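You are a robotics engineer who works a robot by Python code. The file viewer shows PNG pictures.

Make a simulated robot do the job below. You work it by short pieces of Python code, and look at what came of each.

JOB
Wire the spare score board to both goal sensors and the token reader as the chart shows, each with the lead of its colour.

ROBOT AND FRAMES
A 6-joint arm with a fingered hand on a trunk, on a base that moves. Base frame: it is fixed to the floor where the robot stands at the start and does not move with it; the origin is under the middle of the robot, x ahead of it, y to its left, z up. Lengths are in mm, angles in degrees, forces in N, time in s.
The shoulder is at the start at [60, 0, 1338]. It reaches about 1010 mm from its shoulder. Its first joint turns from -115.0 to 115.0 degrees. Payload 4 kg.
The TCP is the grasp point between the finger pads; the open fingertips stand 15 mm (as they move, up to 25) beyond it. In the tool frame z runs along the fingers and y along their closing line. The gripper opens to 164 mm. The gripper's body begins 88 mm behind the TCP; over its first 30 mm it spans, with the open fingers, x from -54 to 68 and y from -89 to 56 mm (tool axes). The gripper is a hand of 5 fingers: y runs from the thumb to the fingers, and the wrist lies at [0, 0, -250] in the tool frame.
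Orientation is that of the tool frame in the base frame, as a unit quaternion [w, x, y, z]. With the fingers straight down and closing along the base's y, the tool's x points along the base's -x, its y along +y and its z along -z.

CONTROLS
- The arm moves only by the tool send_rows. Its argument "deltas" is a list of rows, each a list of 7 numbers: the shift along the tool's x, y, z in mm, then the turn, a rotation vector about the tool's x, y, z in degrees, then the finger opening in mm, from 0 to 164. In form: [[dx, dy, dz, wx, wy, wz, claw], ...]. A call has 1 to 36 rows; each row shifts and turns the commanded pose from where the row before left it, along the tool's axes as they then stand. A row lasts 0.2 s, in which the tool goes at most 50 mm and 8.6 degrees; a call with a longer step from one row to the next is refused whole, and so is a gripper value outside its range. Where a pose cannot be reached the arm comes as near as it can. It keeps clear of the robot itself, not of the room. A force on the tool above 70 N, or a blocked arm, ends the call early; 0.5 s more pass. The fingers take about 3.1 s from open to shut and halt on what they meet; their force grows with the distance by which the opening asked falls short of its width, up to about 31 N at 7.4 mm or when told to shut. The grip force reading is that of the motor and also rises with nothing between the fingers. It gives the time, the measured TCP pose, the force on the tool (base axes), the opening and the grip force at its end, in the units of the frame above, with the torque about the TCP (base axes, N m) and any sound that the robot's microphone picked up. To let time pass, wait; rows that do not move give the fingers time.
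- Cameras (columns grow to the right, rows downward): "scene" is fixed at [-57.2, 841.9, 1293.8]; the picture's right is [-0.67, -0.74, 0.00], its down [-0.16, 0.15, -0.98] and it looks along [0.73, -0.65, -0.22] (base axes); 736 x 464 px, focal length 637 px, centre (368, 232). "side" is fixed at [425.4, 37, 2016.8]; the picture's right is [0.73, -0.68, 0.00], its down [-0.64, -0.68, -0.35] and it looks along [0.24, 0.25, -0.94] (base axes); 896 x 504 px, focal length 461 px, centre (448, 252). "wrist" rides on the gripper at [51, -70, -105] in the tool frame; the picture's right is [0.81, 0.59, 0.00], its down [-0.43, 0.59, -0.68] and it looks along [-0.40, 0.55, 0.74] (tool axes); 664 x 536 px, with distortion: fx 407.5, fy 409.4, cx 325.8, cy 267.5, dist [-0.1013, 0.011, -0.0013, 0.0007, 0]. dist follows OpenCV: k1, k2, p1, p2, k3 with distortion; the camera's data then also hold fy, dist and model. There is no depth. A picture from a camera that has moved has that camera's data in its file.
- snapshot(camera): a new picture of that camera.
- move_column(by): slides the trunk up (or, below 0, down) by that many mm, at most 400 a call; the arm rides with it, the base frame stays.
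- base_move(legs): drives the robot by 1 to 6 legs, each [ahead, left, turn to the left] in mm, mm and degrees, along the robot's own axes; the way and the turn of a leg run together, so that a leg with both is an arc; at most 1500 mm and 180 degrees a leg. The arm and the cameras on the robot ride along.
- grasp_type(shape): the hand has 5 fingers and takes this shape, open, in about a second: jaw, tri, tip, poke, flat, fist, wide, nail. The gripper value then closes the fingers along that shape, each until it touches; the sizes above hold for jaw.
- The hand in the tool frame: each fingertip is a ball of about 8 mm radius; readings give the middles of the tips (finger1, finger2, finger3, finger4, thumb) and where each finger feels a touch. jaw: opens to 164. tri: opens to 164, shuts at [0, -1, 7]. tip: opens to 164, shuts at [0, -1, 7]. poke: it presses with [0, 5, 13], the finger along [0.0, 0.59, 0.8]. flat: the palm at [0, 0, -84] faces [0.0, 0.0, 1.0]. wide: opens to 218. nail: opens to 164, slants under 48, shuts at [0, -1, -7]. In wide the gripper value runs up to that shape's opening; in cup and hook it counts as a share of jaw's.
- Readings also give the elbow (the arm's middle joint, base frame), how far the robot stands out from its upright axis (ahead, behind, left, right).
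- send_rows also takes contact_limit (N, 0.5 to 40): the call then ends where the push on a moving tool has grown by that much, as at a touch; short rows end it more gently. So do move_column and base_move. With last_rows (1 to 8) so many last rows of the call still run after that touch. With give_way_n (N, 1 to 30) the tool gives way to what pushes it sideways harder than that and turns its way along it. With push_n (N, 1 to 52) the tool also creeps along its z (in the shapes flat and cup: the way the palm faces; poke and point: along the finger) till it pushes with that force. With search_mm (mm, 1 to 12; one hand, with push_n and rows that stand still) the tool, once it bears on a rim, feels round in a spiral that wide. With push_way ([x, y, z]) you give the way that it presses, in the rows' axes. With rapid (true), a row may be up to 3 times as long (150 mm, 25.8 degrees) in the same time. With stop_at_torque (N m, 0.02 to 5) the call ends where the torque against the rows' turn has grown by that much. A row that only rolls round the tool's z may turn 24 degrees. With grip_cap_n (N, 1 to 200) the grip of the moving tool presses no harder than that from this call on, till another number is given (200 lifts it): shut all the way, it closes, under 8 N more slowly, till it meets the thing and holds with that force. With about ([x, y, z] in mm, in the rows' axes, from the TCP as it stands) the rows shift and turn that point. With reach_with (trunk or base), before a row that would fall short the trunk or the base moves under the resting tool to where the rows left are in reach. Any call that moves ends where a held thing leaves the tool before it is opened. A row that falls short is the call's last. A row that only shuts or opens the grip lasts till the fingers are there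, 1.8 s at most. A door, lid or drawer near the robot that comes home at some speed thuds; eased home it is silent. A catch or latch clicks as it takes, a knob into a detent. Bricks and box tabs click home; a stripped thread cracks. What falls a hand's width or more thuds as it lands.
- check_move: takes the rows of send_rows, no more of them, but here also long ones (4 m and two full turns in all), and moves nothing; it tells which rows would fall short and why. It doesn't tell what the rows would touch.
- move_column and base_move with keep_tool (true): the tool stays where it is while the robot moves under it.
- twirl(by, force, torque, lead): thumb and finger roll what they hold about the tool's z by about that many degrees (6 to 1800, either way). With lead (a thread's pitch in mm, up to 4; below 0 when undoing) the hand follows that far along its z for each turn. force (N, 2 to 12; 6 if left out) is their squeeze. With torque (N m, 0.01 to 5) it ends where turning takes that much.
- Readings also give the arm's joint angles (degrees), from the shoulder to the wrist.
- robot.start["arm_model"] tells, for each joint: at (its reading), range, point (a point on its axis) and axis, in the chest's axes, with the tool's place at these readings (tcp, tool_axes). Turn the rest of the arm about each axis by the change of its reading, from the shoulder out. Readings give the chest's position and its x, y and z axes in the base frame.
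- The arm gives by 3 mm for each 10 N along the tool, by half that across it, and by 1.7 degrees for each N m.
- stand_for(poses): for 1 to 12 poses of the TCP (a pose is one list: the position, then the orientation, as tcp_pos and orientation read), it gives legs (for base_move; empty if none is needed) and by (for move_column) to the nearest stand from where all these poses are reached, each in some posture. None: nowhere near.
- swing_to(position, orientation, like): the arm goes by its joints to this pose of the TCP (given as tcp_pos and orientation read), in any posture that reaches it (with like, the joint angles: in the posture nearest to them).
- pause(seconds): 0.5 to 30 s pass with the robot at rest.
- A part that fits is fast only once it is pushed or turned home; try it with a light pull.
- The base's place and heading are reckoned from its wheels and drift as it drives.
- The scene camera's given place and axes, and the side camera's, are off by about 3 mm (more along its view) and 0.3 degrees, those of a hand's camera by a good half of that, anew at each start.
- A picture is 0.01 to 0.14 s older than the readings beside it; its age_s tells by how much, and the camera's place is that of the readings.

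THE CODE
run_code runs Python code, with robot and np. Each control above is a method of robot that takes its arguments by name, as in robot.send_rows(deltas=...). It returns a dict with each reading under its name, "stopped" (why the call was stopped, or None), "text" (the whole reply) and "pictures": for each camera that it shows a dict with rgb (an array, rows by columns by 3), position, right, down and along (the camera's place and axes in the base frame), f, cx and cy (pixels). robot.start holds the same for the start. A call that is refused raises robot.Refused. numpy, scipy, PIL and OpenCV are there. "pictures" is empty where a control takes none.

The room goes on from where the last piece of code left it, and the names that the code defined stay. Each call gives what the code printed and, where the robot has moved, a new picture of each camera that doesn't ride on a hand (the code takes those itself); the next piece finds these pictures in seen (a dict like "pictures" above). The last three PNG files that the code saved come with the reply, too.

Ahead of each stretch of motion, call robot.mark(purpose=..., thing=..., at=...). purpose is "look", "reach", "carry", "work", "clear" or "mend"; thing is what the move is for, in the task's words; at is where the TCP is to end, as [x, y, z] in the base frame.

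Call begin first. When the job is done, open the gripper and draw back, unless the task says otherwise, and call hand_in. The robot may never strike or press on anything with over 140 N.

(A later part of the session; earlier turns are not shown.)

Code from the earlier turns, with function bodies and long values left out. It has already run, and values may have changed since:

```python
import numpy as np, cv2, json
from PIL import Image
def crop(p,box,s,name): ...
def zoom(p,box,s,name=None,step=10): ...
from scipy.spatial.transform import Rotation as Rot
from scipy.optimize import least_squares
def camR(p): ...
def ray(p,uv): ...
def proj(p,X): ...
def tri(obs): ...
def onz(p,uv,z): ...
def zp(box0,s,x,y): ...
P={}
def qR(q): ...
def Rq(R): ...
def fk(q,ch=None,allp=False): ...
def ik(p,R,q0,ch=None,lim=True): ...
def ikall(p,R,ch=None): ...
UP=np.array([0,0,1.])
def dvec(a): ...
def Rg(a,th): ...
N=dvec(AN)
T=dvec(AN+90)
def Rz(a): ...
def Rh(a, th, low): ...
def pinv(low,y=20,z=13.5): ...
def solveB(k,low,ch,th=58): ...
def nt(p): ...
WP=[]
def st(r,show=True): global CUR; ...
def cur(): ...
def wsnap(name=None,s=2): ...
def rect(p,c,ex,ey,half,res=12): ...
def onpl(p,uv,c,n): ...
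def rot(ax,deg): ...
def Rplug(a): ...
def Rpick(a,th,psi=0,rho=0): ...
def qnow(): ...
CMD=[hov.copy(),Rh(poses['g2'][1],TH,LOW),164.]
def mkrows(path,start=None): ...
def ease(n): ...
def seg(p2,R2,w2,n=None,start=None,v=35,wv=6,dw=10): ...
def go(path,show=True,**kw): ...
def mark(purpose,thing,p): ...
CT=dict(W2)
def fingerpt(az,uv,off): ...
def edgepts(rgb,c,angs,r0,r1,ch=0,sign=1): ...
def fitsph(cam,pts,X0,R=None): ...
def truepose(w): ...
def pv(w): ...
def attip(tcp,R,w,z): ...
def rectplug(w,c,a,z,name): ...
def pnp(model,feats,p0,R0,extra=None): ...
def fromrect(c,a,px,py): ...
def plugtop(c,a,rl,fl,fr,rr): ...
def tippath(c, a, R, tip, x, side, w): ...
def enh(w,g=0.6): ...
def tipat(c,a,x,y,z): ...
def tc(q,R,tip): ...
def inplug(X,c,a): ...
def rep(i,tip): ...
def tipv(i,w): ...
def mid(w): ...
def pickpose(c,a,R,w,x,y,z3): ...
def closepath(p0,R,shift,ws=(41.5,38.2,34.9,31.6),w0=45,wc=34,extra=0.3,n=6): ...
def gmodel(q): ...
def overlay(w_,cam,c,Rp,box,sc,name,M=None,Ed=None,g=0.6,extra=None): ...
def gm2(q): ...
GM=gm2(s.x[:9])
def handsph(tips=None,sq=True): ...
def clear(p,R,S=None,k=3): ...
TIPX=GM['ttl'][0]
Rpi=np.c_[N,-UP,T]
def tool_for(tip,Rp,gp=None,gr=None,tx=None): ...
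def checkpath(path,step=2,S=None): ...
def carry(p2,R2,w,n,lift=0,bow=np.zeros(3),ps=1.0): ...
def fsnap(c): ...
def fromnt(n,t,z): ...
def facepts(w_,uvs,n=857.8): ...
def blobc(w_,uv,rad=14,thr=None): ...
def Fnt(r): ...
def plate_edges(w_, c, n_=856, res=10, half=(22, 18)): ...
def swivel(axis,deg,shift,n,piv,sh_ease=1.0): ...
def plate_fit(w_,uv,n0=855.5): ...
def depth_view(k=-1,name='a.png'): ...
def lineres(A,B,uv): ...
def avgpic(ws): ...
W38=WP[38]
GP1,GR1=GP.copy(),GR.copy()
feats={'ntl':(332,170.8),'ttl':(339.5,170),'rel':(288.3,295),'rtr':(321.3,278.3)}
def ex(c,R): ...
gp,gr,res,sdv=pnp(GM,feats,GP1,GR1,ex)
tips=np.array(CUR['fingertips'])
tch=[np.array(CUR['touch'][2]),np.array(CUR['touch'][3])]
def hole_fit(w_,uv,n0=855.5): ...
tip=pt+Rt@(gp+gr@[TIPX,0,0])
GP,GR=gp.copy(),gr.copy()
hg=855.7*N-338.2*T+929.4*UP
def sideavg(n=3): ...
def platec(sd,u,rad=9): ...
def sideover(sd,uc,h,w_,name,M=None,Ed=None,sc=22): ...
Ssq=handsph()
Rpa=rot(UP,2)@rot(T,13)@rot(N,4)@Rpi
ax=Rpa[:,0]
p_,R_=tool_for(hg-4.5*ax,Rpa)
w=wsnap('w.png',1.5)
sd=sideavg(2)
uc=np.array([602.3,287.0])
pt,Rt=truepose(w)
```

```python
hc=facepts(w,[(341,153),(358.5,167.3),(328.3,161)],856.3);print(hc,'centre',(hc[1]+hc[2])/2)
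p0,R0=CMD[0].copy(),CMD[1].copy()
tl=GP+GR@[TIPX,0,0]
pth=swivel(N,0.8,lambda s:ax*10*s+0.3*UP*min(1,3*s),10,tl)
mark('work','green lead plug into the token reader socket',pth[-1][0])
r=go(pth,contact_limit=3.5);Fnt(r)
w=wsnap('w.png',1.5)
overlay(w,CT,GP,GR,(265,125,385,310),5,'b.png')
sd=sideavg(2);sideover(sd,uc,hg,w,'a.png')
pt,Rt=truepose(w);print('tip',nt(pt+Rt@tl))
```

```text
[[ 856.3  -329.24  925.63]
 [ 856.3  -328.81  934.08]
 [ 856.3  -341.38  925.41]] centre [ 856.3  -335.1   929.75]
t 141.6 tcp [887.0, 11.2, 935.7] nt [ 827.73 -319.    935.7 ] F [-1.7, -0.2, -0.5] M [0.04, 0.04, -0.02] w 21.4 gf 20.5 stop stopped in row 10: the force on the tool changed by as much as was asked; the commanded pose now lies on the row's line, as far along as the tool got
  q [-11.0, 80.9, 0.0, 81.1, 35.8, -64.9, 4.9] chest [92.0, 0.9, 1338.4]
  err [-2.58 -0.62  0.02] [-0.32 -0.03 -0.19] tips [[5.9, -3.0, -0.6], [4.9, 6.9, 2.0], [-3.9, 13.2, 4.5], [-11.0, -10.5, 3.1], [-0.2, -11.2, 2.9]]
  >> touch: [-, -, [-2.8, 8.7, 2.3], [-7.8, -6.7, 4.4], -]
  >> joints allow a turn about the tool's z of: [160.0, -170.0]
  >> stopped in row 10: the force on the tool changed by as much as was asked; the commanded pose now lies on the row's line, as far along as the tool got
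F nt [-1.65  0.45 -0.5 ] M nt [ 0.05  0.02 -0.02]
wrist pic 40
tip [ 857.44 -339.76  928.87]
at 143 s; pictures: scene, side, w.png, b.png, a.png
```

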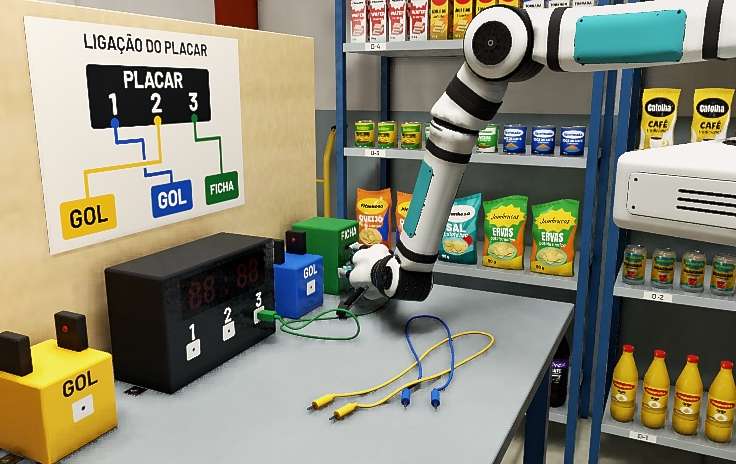

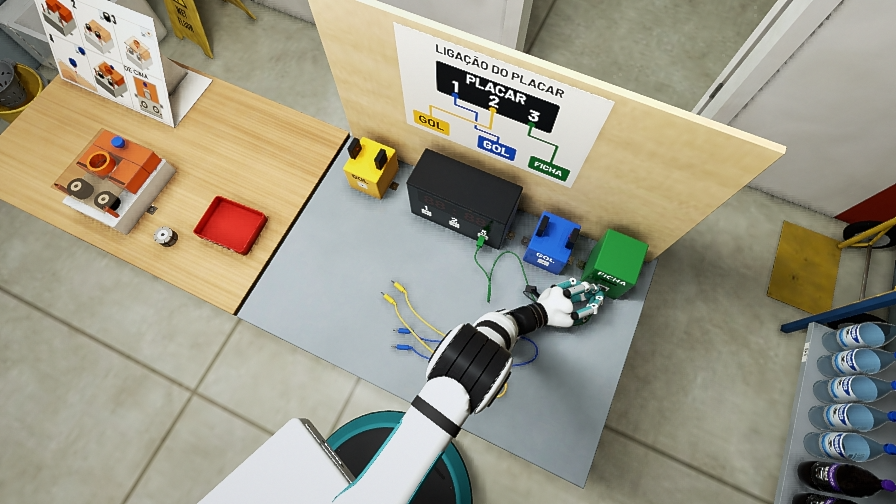

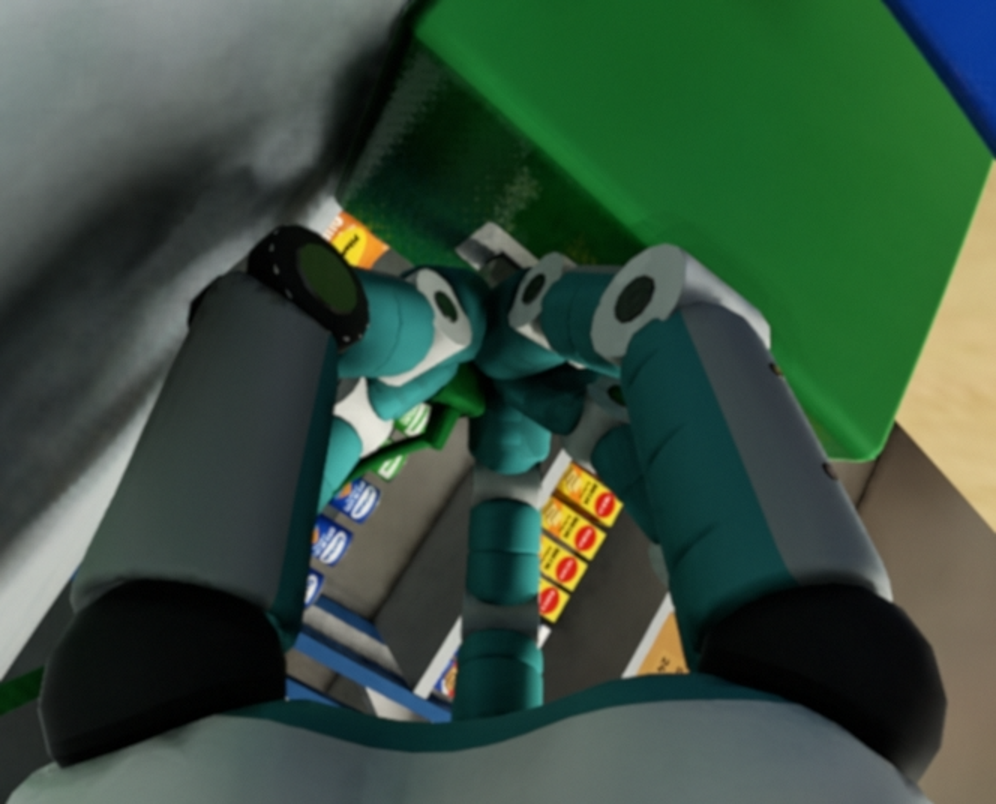

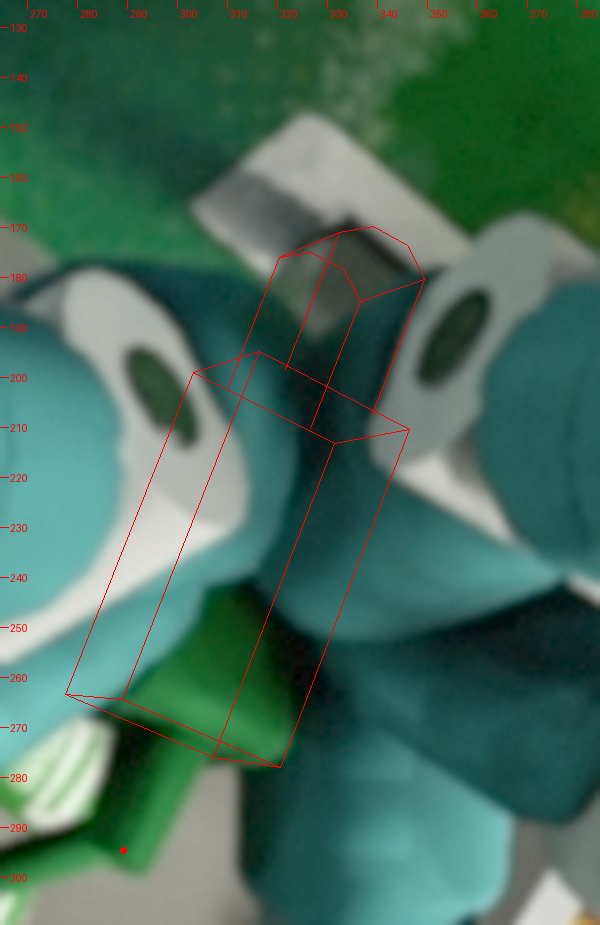

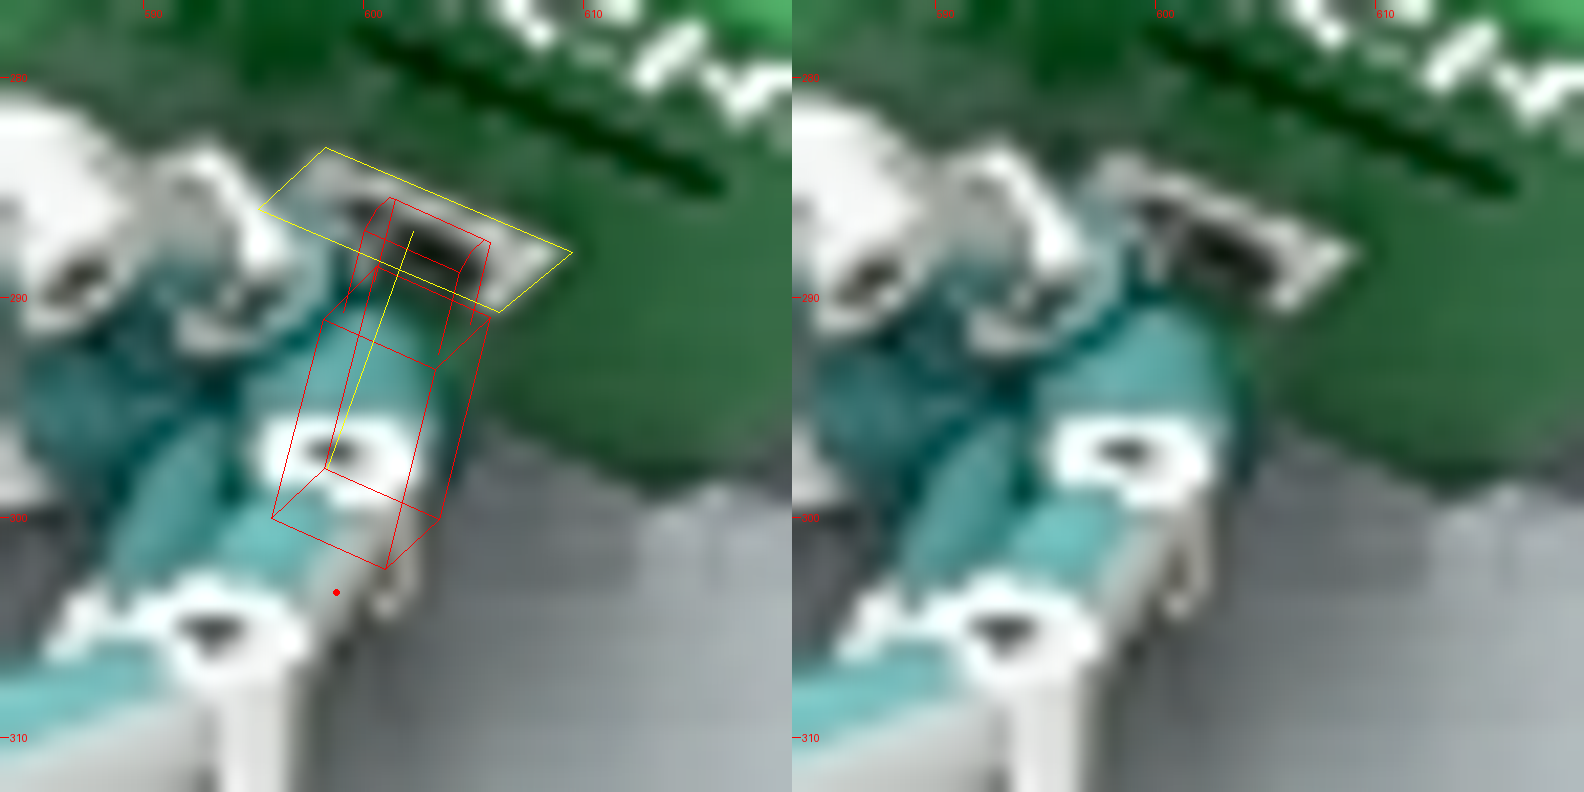

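```python
p0,R0=CMD[0].copy(),CMD[1].copy()
pth=[(p0+T*0.6*i,R0,0) for i in range(1,5)]+[(p0+T*2.4+ax*1.0*i,R0,0) for i in range(1,7)]
mark('work','green lead plug into the token reader socket',pth[-1][0])
r=go(pth,contact_limit=3.5);Fnt(r)
w=wsnap('w.png',1.5)
overlay(w,CT,GP,GR,(265,125,385,310),5,'b.png')
sd=sideavg(2);sideover(sd,uc,hg,w,'a.png')
pt,Rt=truepose(w);print('tip',nt(pt+Rt@tl))
```

```text
t 145.2 tcp [887.7, 14.4, 937.0] nt [ 829.56 -316.29  937.  ] F [-2.4, -0.7, 0.5] M [-0.02, -0.02, 0.0] w 21.4 gf 19.8 stop stopped in row 7: the force on the tool changed by as much as was asked; the commanded pose now lies on the row's line, as far along as the tool got
  q [-11.3, 81.0, 0.0, 81.0, 36.1, -65.0, 4.8] chest [91.9, 0.9, 1338.4]
  err [-3.76 -1.39  2.65] [-0.05 -0.05  0.04] tips [[5.9, -3.0, -0.6], [4.9, 6.9, 2.0], [-3.9, 13.2, 4.5], [-11.0, -10.5, 3.1], [-0.2, -11.2, 2.9]]
  >> touch: [-, -, [-3.1, 9.2, 3.1], [-7.6, -7.3, 2.9], -]
  >> joints allow a turn about the tool's z of: [160.0, -170.0]
  >> stopped in row 7: the force on the tool changed by as much as was asked; the commanded pose now lies on the row's line, as far along as the tool got
F nt [-2.49  0.24  0.5 ] M nt [-0.03 -0.01  0.  ]
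wrist pic 41
tip [ 859.05 -335.34  928.82]
at 147 s; pictures: scene, side, w.png, b.png, a.png
```

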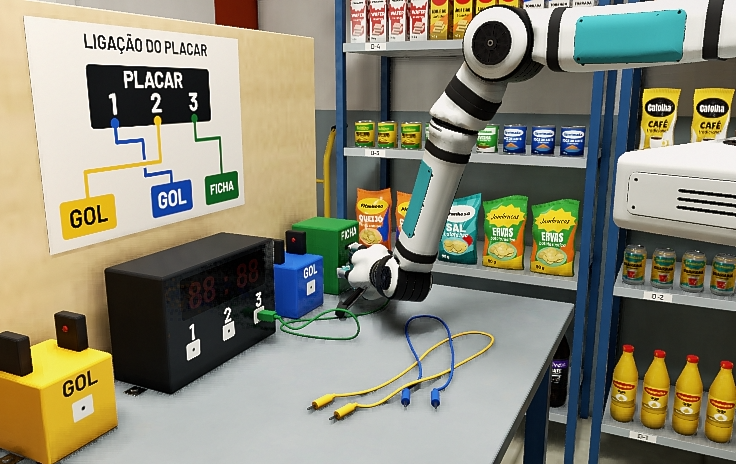

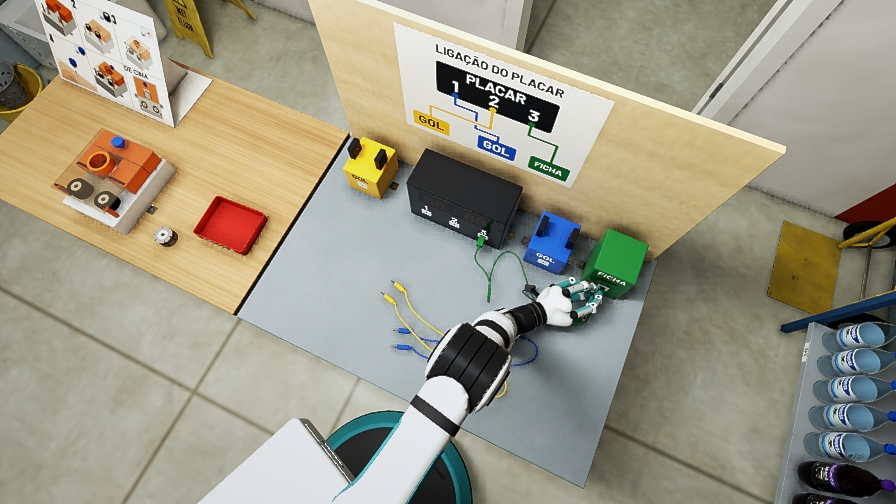

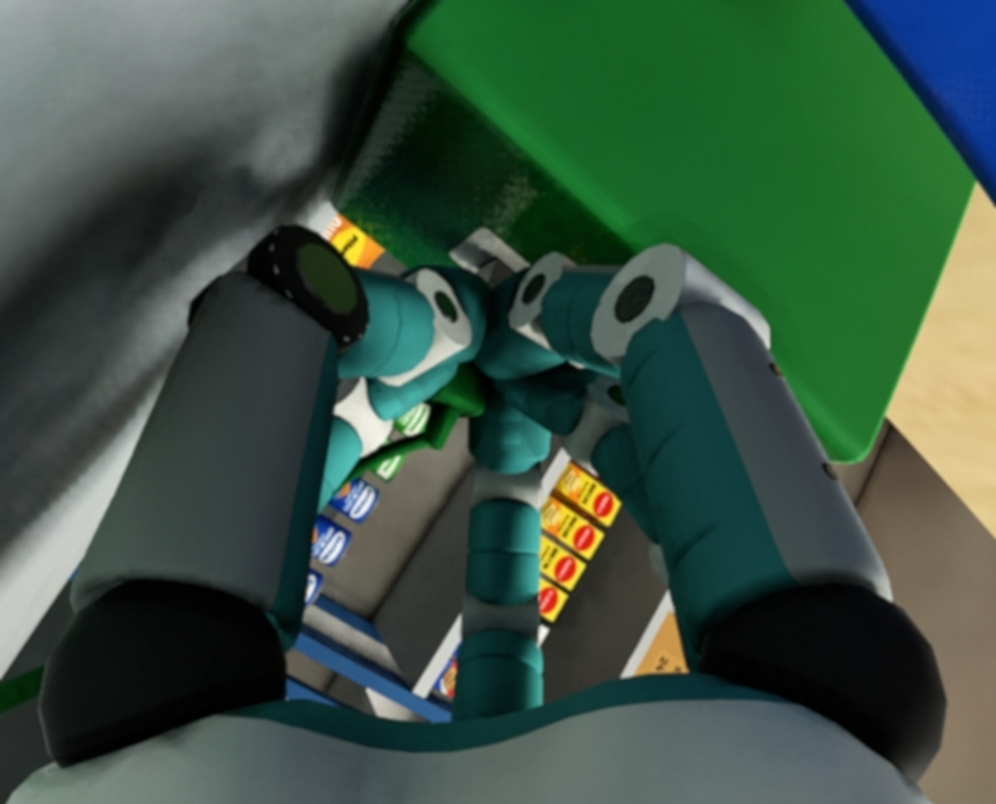

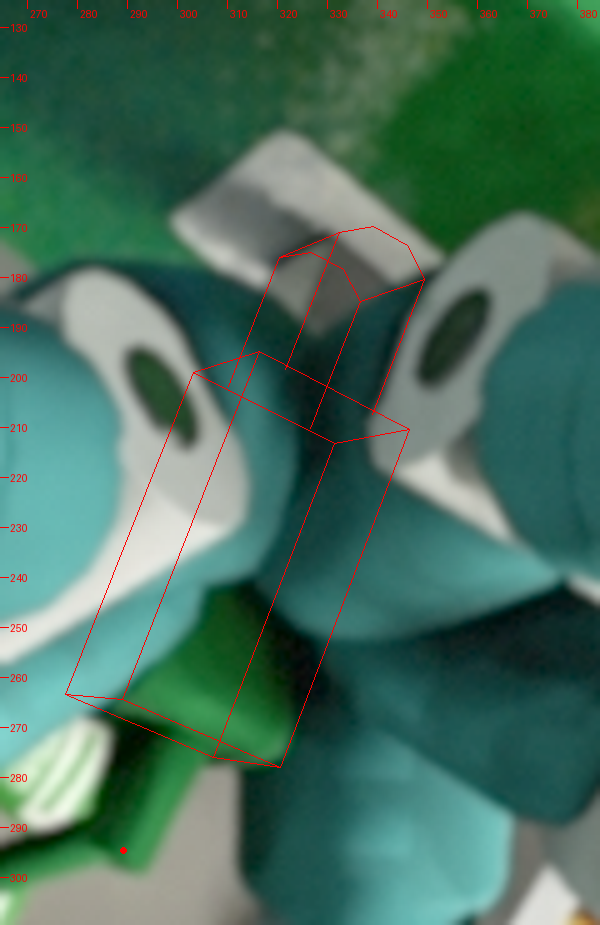

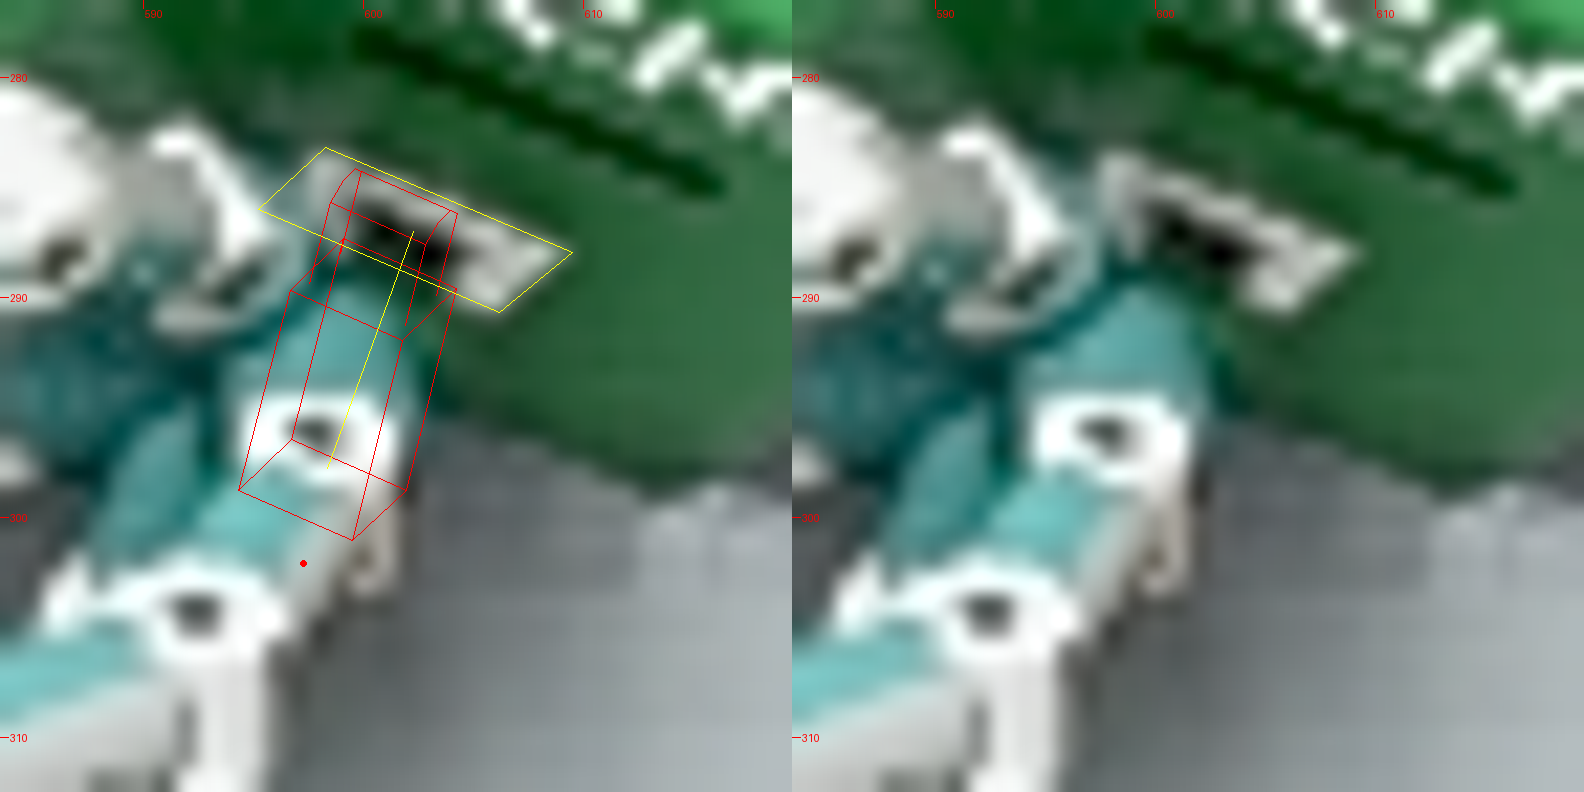

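```python
p0,R0=CMD[0].copy(),CMD[1].copy()
rv=-0.9*N+2.2*T
pth=swivel(rv/np.linalg.norm(rv),np.linalg.norm(rv),lambda s:ax*1.5*s,3,tl)
p1_,R1_=pth[-1][:2]
pth+=[(p1_+ax*1.0*i,R1_,0) for i in range(1,7)]
mark('work','green lead plug into the token reader socket',pth[-1][0])
r=go(pth,contact_limit=4.5);Fnt(r)
w=wsnap('w.png',1.5)
overlay(w,CT,GP,GR,(265,125,385,310),5,'b.png')
pt,Rt=truepose(w);print('tip',nt(pt+Rt@tl),clear(pt,Rt,None,4))
```

```text
t 148.7 tcp [888.1, 14.5, 937.5] nt [ 829.97 -316.35  937.5 ] F [-1.8, -0.8, 1.0] M [-0.03, -0.03, 0.02] w 21.4 gf 20.5 stop stopped in row 6: the force on the tool changed by as much as was asked; the commanded pose now lies on the row's line, as far along as the tool got
  q [-11.5, 80.4, 0.0, 81.3, 37.0, -63.9, 2.3] chest [92.0, 1.0, 1338.4]
  err [-6.51 -3.07  1.31] [ 0.36 -0.2   0.  ] tips [[5.9, -3.0, -0.6], [4.9, 6.9, 2.0], [-3.9, 13.2, 4.5], [-11.0, -10.5, 3.1], [-0.2, -11.2, 2.9]]
  >> touch: [-, -, [-3.1, 8.9, 2.8], [-8.3, -6.7, 3.5], -]
  >> joints allow a turn about the tool's z of: [170.0, -170.0]
  >> stopped in row 6: the force on the tool changed by as much as was asked; the commanded pose now lies on the row's line, as far along as the tool got
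F nt [-1.97 -0.07  1.  ] M nt [-0.04 -0.02  0.02]
wrist pic 42
tip [ 859.13 -336.05  929.26] [(-2.0, 'cam', 'table'), (5.2, 'mj4', 'table'), (8.3, 'dj0', 'green'), (13.0, 'dj1', 'green')]
at 149 s; pictures: scene, side, w.png, b.png
```

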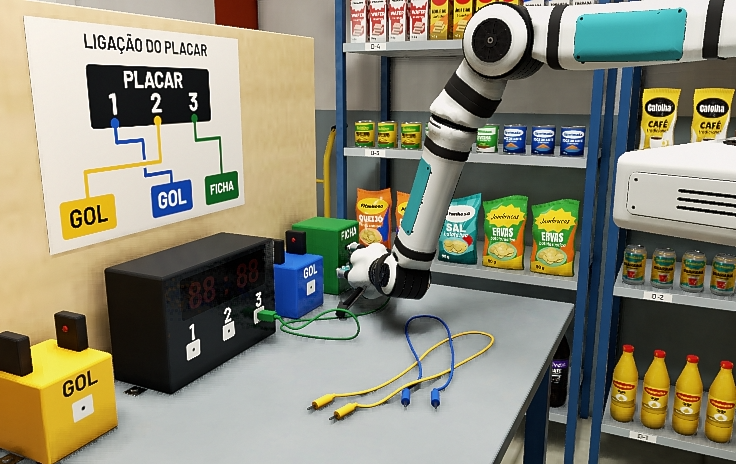

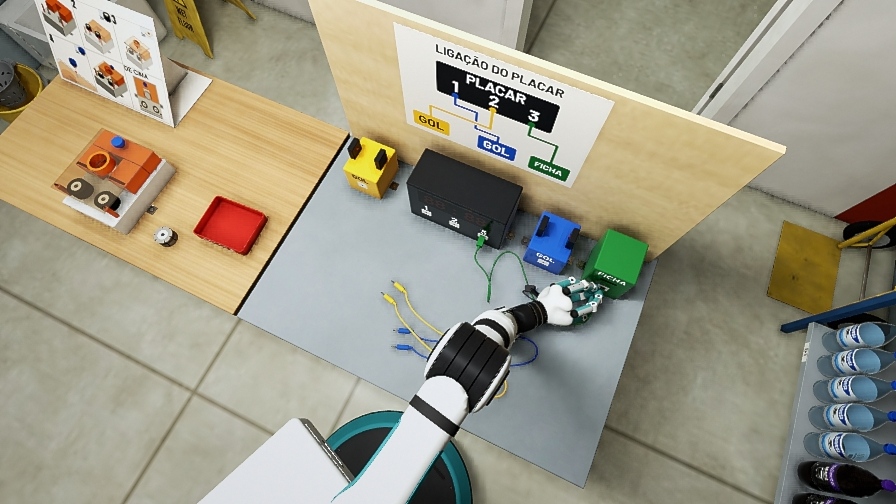

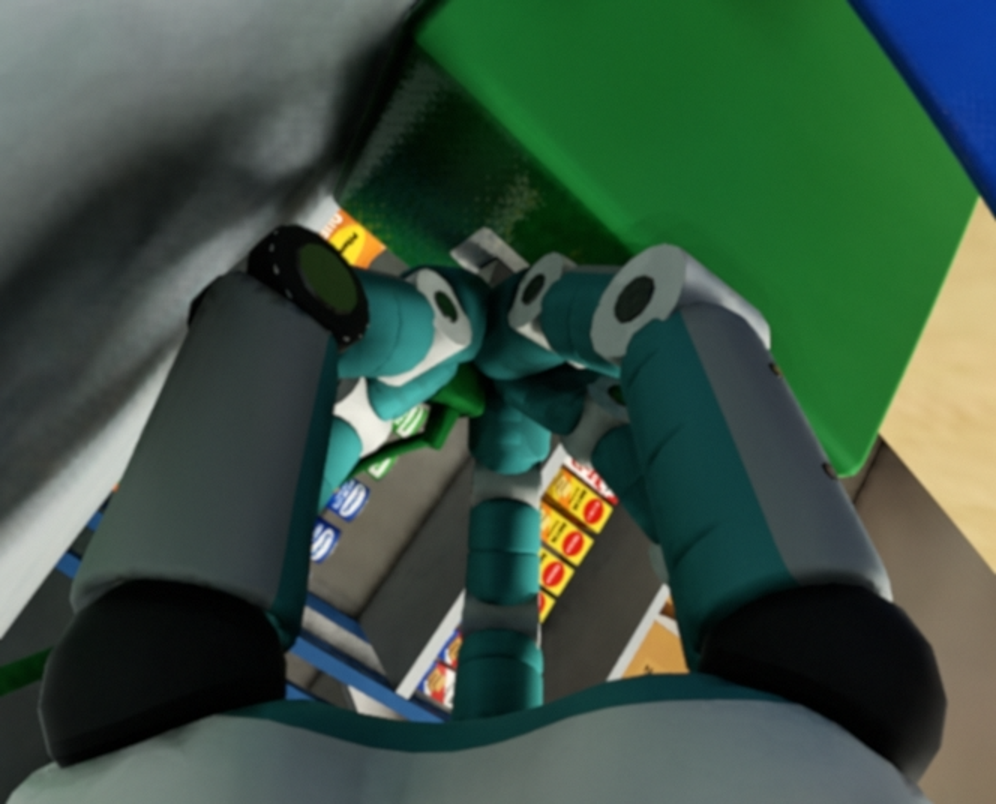

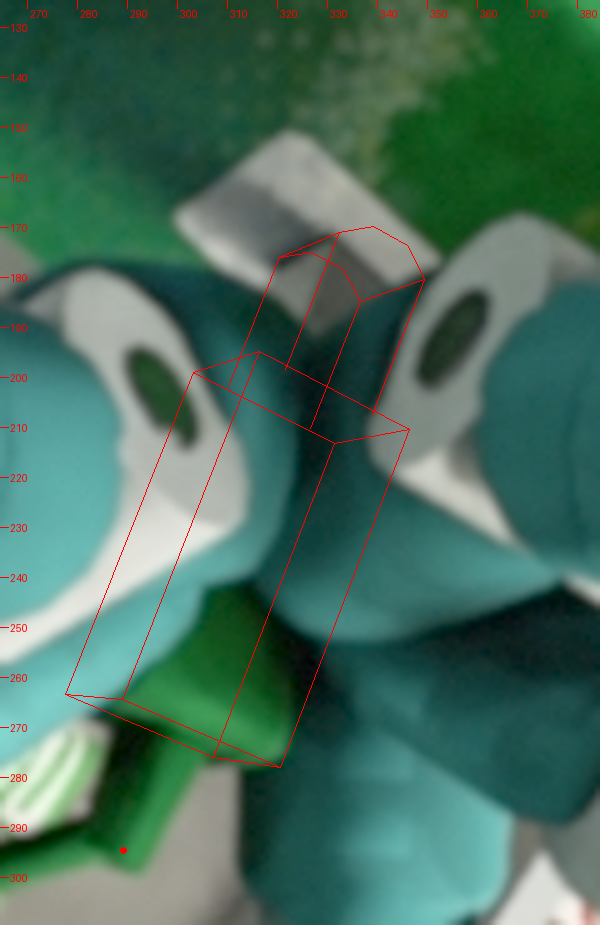

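```python
pt,Rt=truepose(WP[42]);p0,R0=CMD[0].copy(),CMD[1].copy()
piv=np.array([-5.6,1.0,3.2]);axis=-(R0@GR)[:,1];print(nt(axis))
def plugangles(Rp):
    M=np.c_[N,T,UP].T@Rp@Rpi.T@np.c_[N,T,UP];return Rot.from_matrix(M).as_euler('ZYX',degrees=True).round(1)
print('yaw,pitch,roll',plugangles(R0@GR))
for dg in (16,20,24,28):
    pth=swivel(axis,dg,lambda s:0*N,4,piv);p_,R_=pth[-1][:2]
    Rp_=R0@GR;tipw=p0+R0@tl
    gr_=R_.T@Rp_;gp_=R_.T@(p0+R0@GP-p_)
    out=[clear(p_,R_,None,2)]
    for pr in [(12,0),(10,1),(13,1)]:
        p2_,R2_=tool_for(tipw+2*N,rot(UP,1)@rot(T,pr[0])@rot(N,pr[1])@Rpi,gp_,gr_);out.append((pr,clear(p2_,R2_,None,2)))
    print(dg,out,ik(p_,R_,qnow(),np.array(CUR['chest position'])))
sc=avgpic([fsnap('scene') for i in range(2)]);zoom(enh(sc),(320,260,410,330),12,'a.png')
```

```text
[ 0.26 -0.06  0.96]
yaw,pitch,roll [ 1.8 14.9  3.8]
16 [[(7.6, 'cam', 'table'), (8.3, 'mj4', 'table')], ((12, 0), [(-7.1, 'cam', 'table'), (1.3, 'mj4', 'table')]), ((10, 1), [(-8.2, 'cam', 'table'), (-0.0, 'mj4', 'table')]), ((13, 1), [(-2.9, 'cam', 'table'), (3.4, 'mj4', 'table')])] (array([ -4.28,  77.96,  87.19,  10.78, -62.56,  14.66]), np.float64(5.603582031804635e-12))
20 [[(8.9, 'mj4', 'table'), (9.6, 'cam', 'table')], ((12, 0), [(-5.3, 'cam', 'table'), (1.9, 'mj4', 'table')]), ((10, 1), [(-6.7, 'cam', 'table'), (0.4, 'mj4', 'table')]), ((13, 1), [(-1.0, 'cam', 'table'), (4.0, 'mj4', 'table')])] (array([ -2.24,  77.66,  87.8 ,   4.04, -62.43,  17.5 ]), np.float64(4.580042995095463e-13))
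24 [[(9.5, 'mj4', 'table'), (11.4, 'cam', 'table')], ((12, 0), [(-3.5, 'cam', 'table'), (2.4, 'mj4', 'table')]), ((10, 1), [(-5.3, 'cam', 'table'), (0.8, 'mj4', 'table')]), ((13, 1), [(0.9, 'cam', 'table'), (4.5, 'mj4', 'table')])] (array([ -0.19,  77.52,  87.99,  -2.73, -62.3 ,  20.33]), np.float64(5.969778724530214e-13))
28 [[(10.0, 'mj4', 'table'), (13.2, 'cam', 'table')], ((12, 0), [(-1.8, 'cam', 'table'), (2.9, 'mj4', 'table')]), ((10, 1), [(-4.0, 'cam', 'table'), (1.2, 'mj4', 'table')]), ((13, 1), [(2.6, 'cam', 'table'), (5.1, 'mj4', 'table')])] (array([  1.86,  77.53,  87.76,  -9.52, -62.18,  23.18]), np.float64(2.0136640094796637e-13))
at 151 s; pictures: a.png
```

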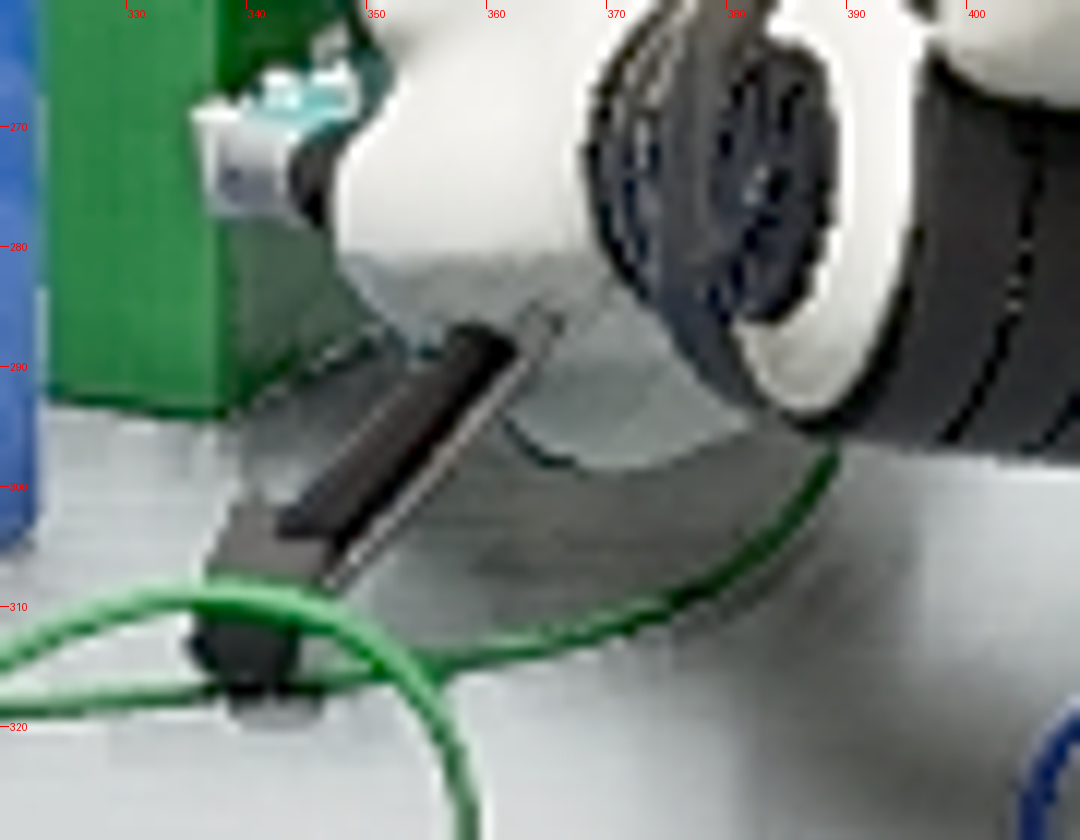

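```python
Rplug_w=R0@GR;cplug_w=p0+R0@GP
pth=swivel(axis,26,lambda s:Rplug_w[:,0]*1.5*min(1,3*s),9,piv)
mark('work','green lead plug into the token reader socket',pth[-1][0])
r=go(pth,contact_limit=9);Fnt(r)
w=wsnap('w.png',1.5)
p_,R_=CMD[0],CMD[1]
gr=R_.T@Rplug_w;gp=R_.T@(cplug_w+Rplug_w[:,0]*1.5-p_)
overlay(w,CT,gp,gr,(245,145,385,330),5,'b.png')
sd=sideavg(2);u=uc;zoom(enh(sd,0.7),(int(u[0])-25,int(u[1])-12,int(u[0])+20,int(u[1])+30),20,'a.png')
```

```text
t 153.3 tcp [885.5, 11.4, 937.9] nt [ 826.41 -318.26  937.9 ] F [-2.8, -2.5, 1.2] M [-0.06, -0.07, -0.11] w 21.0 gf 19.7 stop None
  q [1.0, 77.1, 0.0, 88.5, -5.8, -62.1, 21.6] chest [90.8, 0.5, 1338.1]
  err [-1.34 -2.61  0.03] [-0.16  0.17 -0.19] tips [[5.9, -3.0, -0.6], [4.5, 5.9, 0.7], [-2.8, 13.9, 3.9], [-10.2, -8.8, 3.2], [-0.2, -11.2, 2.9]]
  >> touch: [-, -, [-2.3, 10.4, 4.5], [-8.1, -5.3, 2.9], -]
  >> joints allow a turn about the tool's z of: [150.0, -190.0]
F nt [-3.53 -1.28  1.2 ] M nt [-0.08 -0.04 -0.11]
wrist pic 43
at 155 s; pictures: scene, side, w.png, b.png, a.png
```

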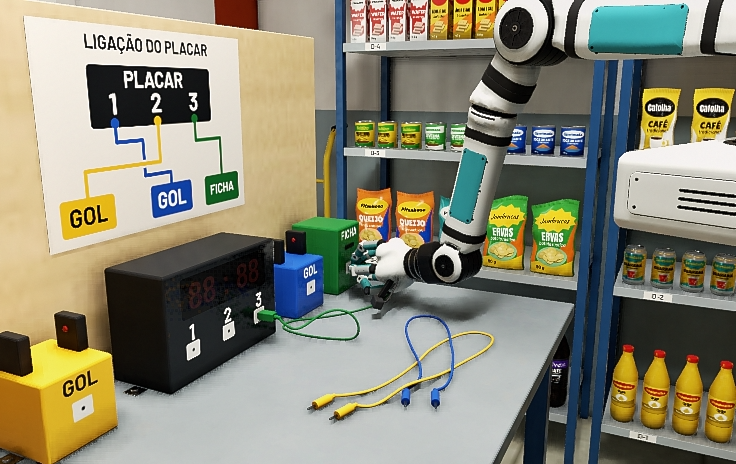

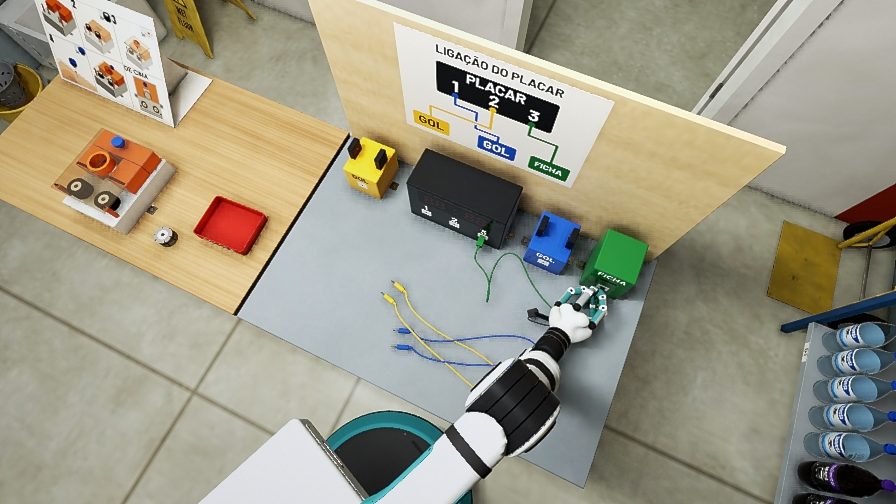

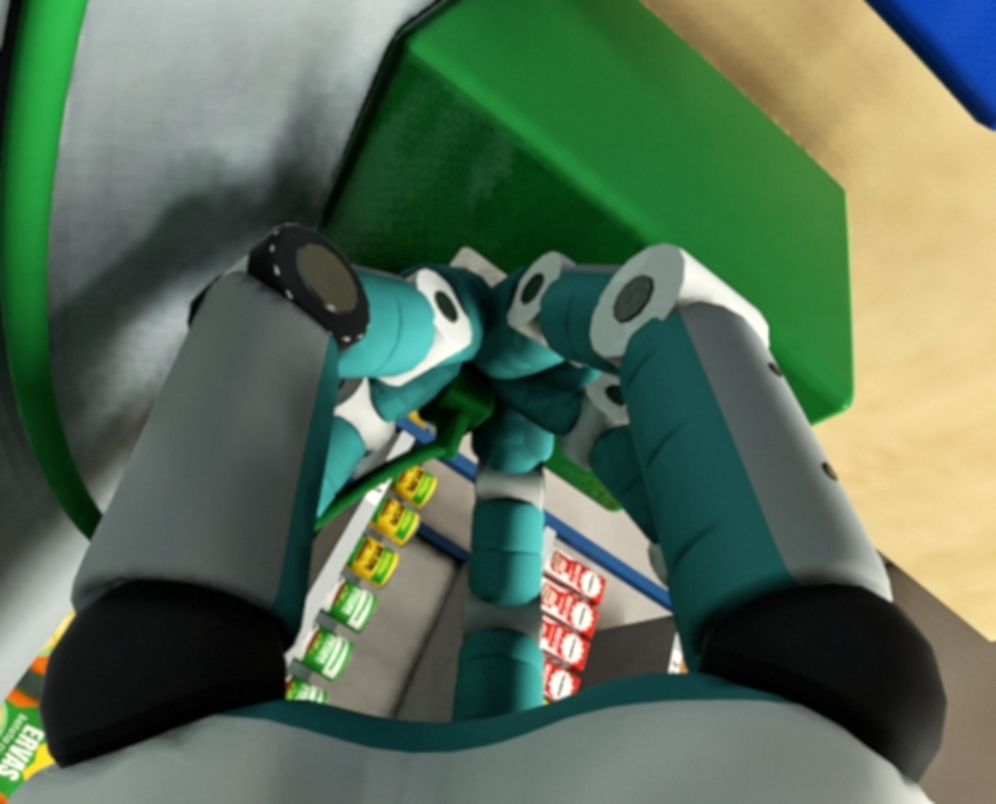

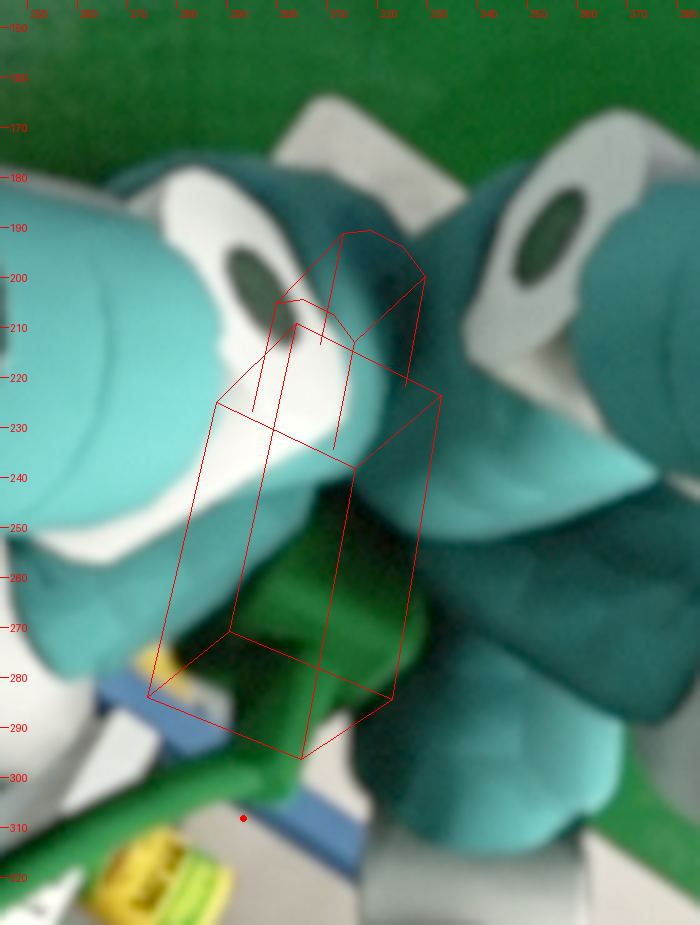

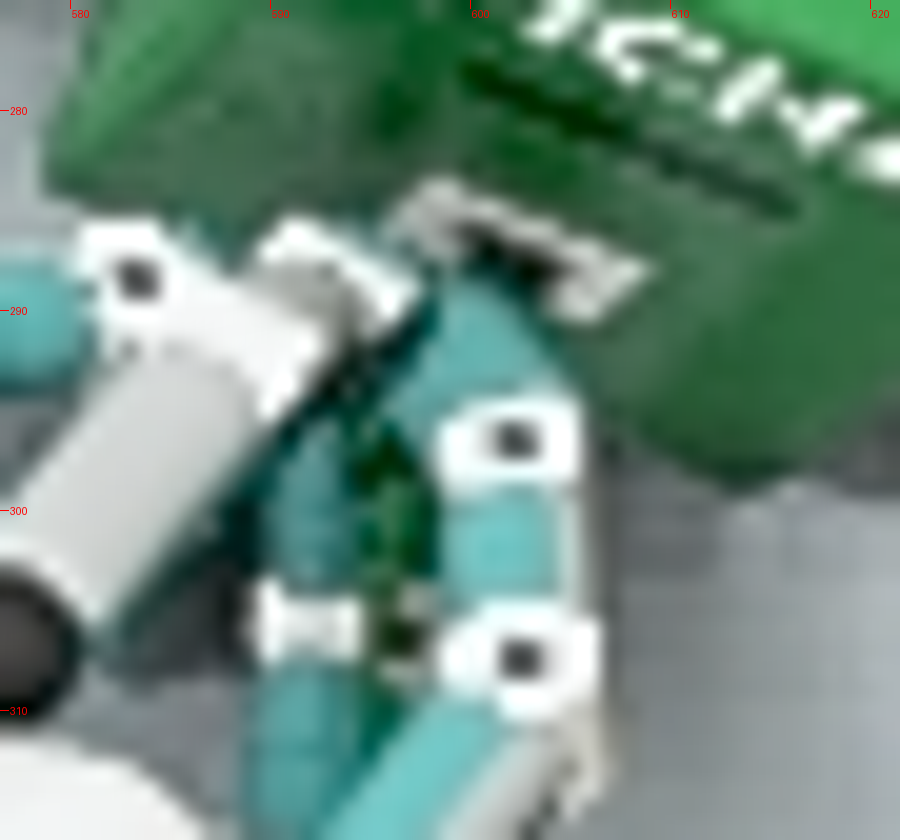

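```python
w=WP[43]
a=zoom(enh(w,0.45),(265,240,340,315),12);b=zoom(enh(w,0.8),(285,150,350,205),12)
im=Image.new('RGB',(1700,900));im.paste(a,(0,0));im.paste(b,(910,0));im.save('a.png')
```

```text
at 155 s; pictures: a.png
```

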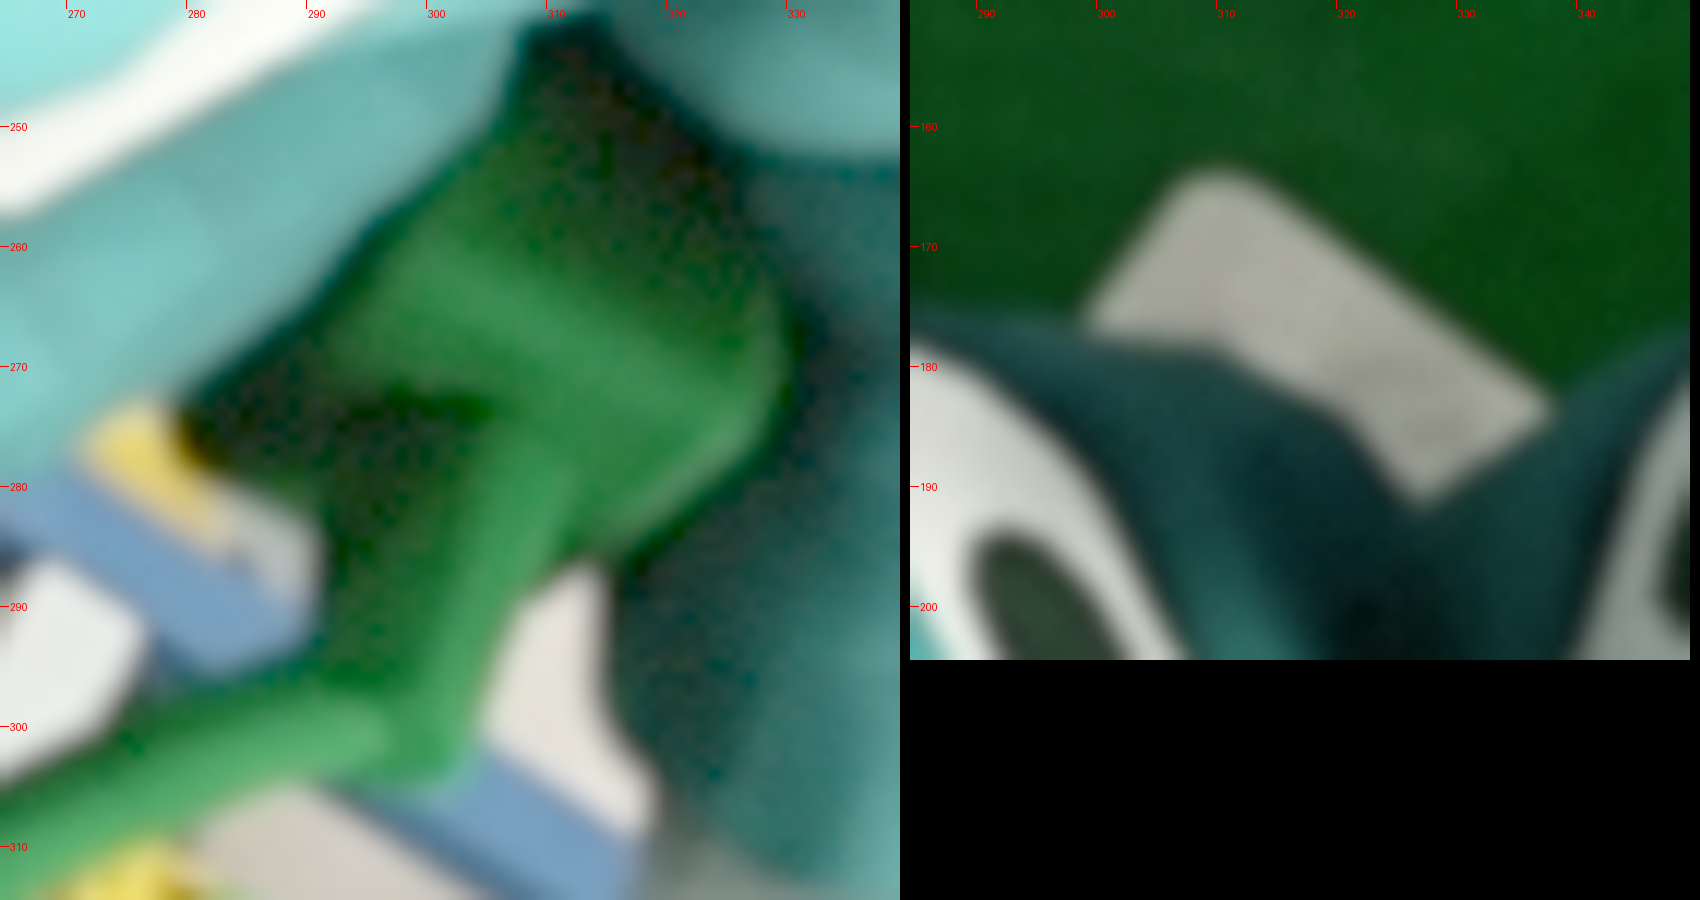

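```python
def lres(cam,A,B,uv):
    a,b=proj(cam,A),proj(cam,B);d=(b-a)/np.linalg.norm(b-a);e=np.array(uv)-a;return d[0]*e[1]-d[1]*e[0]
def sockfit(w_,h0,pl_left,pl_bot,lines,pts,x0,M=GM,prior=(8,8,3)):
    def model(x):
        h=h0+x[0]*N+x[1]*T+x[2]*UP
        Rp=rot(UP,x[4])@rot(T,x[5])@rot(N,x[6])@Rpi
        c=h+x[7]*T+x[8]*UP+Rp[:,0]*(x[3]-TIPX);return h,c,Rp
    def f(x):
        h,c,Rp=model(x);r_=[]
        for uv in pl_left: r_.append(lres(w_,h+14.2*T,h+14.2*T+10*UP,uv))
        for uv in pl_bot: r_.append(lres(w_,h-12.2*UP,h-12.2*UP+10*T,uv))
        for (a,b),uvs in lines.items():
            for uv in uvs: r_.append(0.7*lres(w_,c+Rp@M[a],c+Rp@M[b],uv))
        for k,uv in pts.items(): r_+=list(0.7*(proj(w_,c+Rp@M[k])-uv))
        r_+=list(0.5*x[:3]/1.2)+list(0.5*(x[4:7]-x0[4:7])/np.array(prior))+list(0.5*x[7:9]/0.4)
        return np.array(r_)
    s=least_squares(f,x0);cov=np.linalg.inv(s.jac.T@s.jac)*0.25
    print('dh',s.x[:3].round(1),'depth',s.x[3].round(1),'yaw,pitch,roll',s.x[4:7].round(1),'off',s.x[7:].round(1),'sd',np.sqrt(np.diag(cov))[3:7].round(1),'res',s.fun.round(1))
    return model(s.x)
hg=855.9*N-336.0*T+929.4*UP
h_,c_,Rp_=sockfit(w,hg,[(315,165.7),(335,181)],[(300,174),(305,166.3)],{('rtr','rbr'):[(325,278.8),(312,287)],('rbl','rbr'):[(284,279.5),(290,282)],('rtl','rtr'):[(300,262),(322,273)],('rtr','ftr'):[(330.3,268)]},{'rel':(296.5,300.5)},np.array([0,0,0,4,2,15,3.8,0,0.]))
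overlay(w,w,c_,Rp_,(245,145,385,330),5,'b.png')
```

```text
dh [ 0.5  1.6 -0.3] depth 2.9 yaw,pitch,roll [-2.5 13.2  5.7] off [0.1 0. ] sd [0.8 1.1 0.7 1.8] res [-0.2  0.1  0.2 -0.2 -0.   0.4  0.1 -0.2 -0.1 -0.4  0.6  0.5 -0.6  0.2  0.7 -0.1 -0.3 -0.1  0.3  0.2  0.1]
at 155 s; pictures: b.png
```

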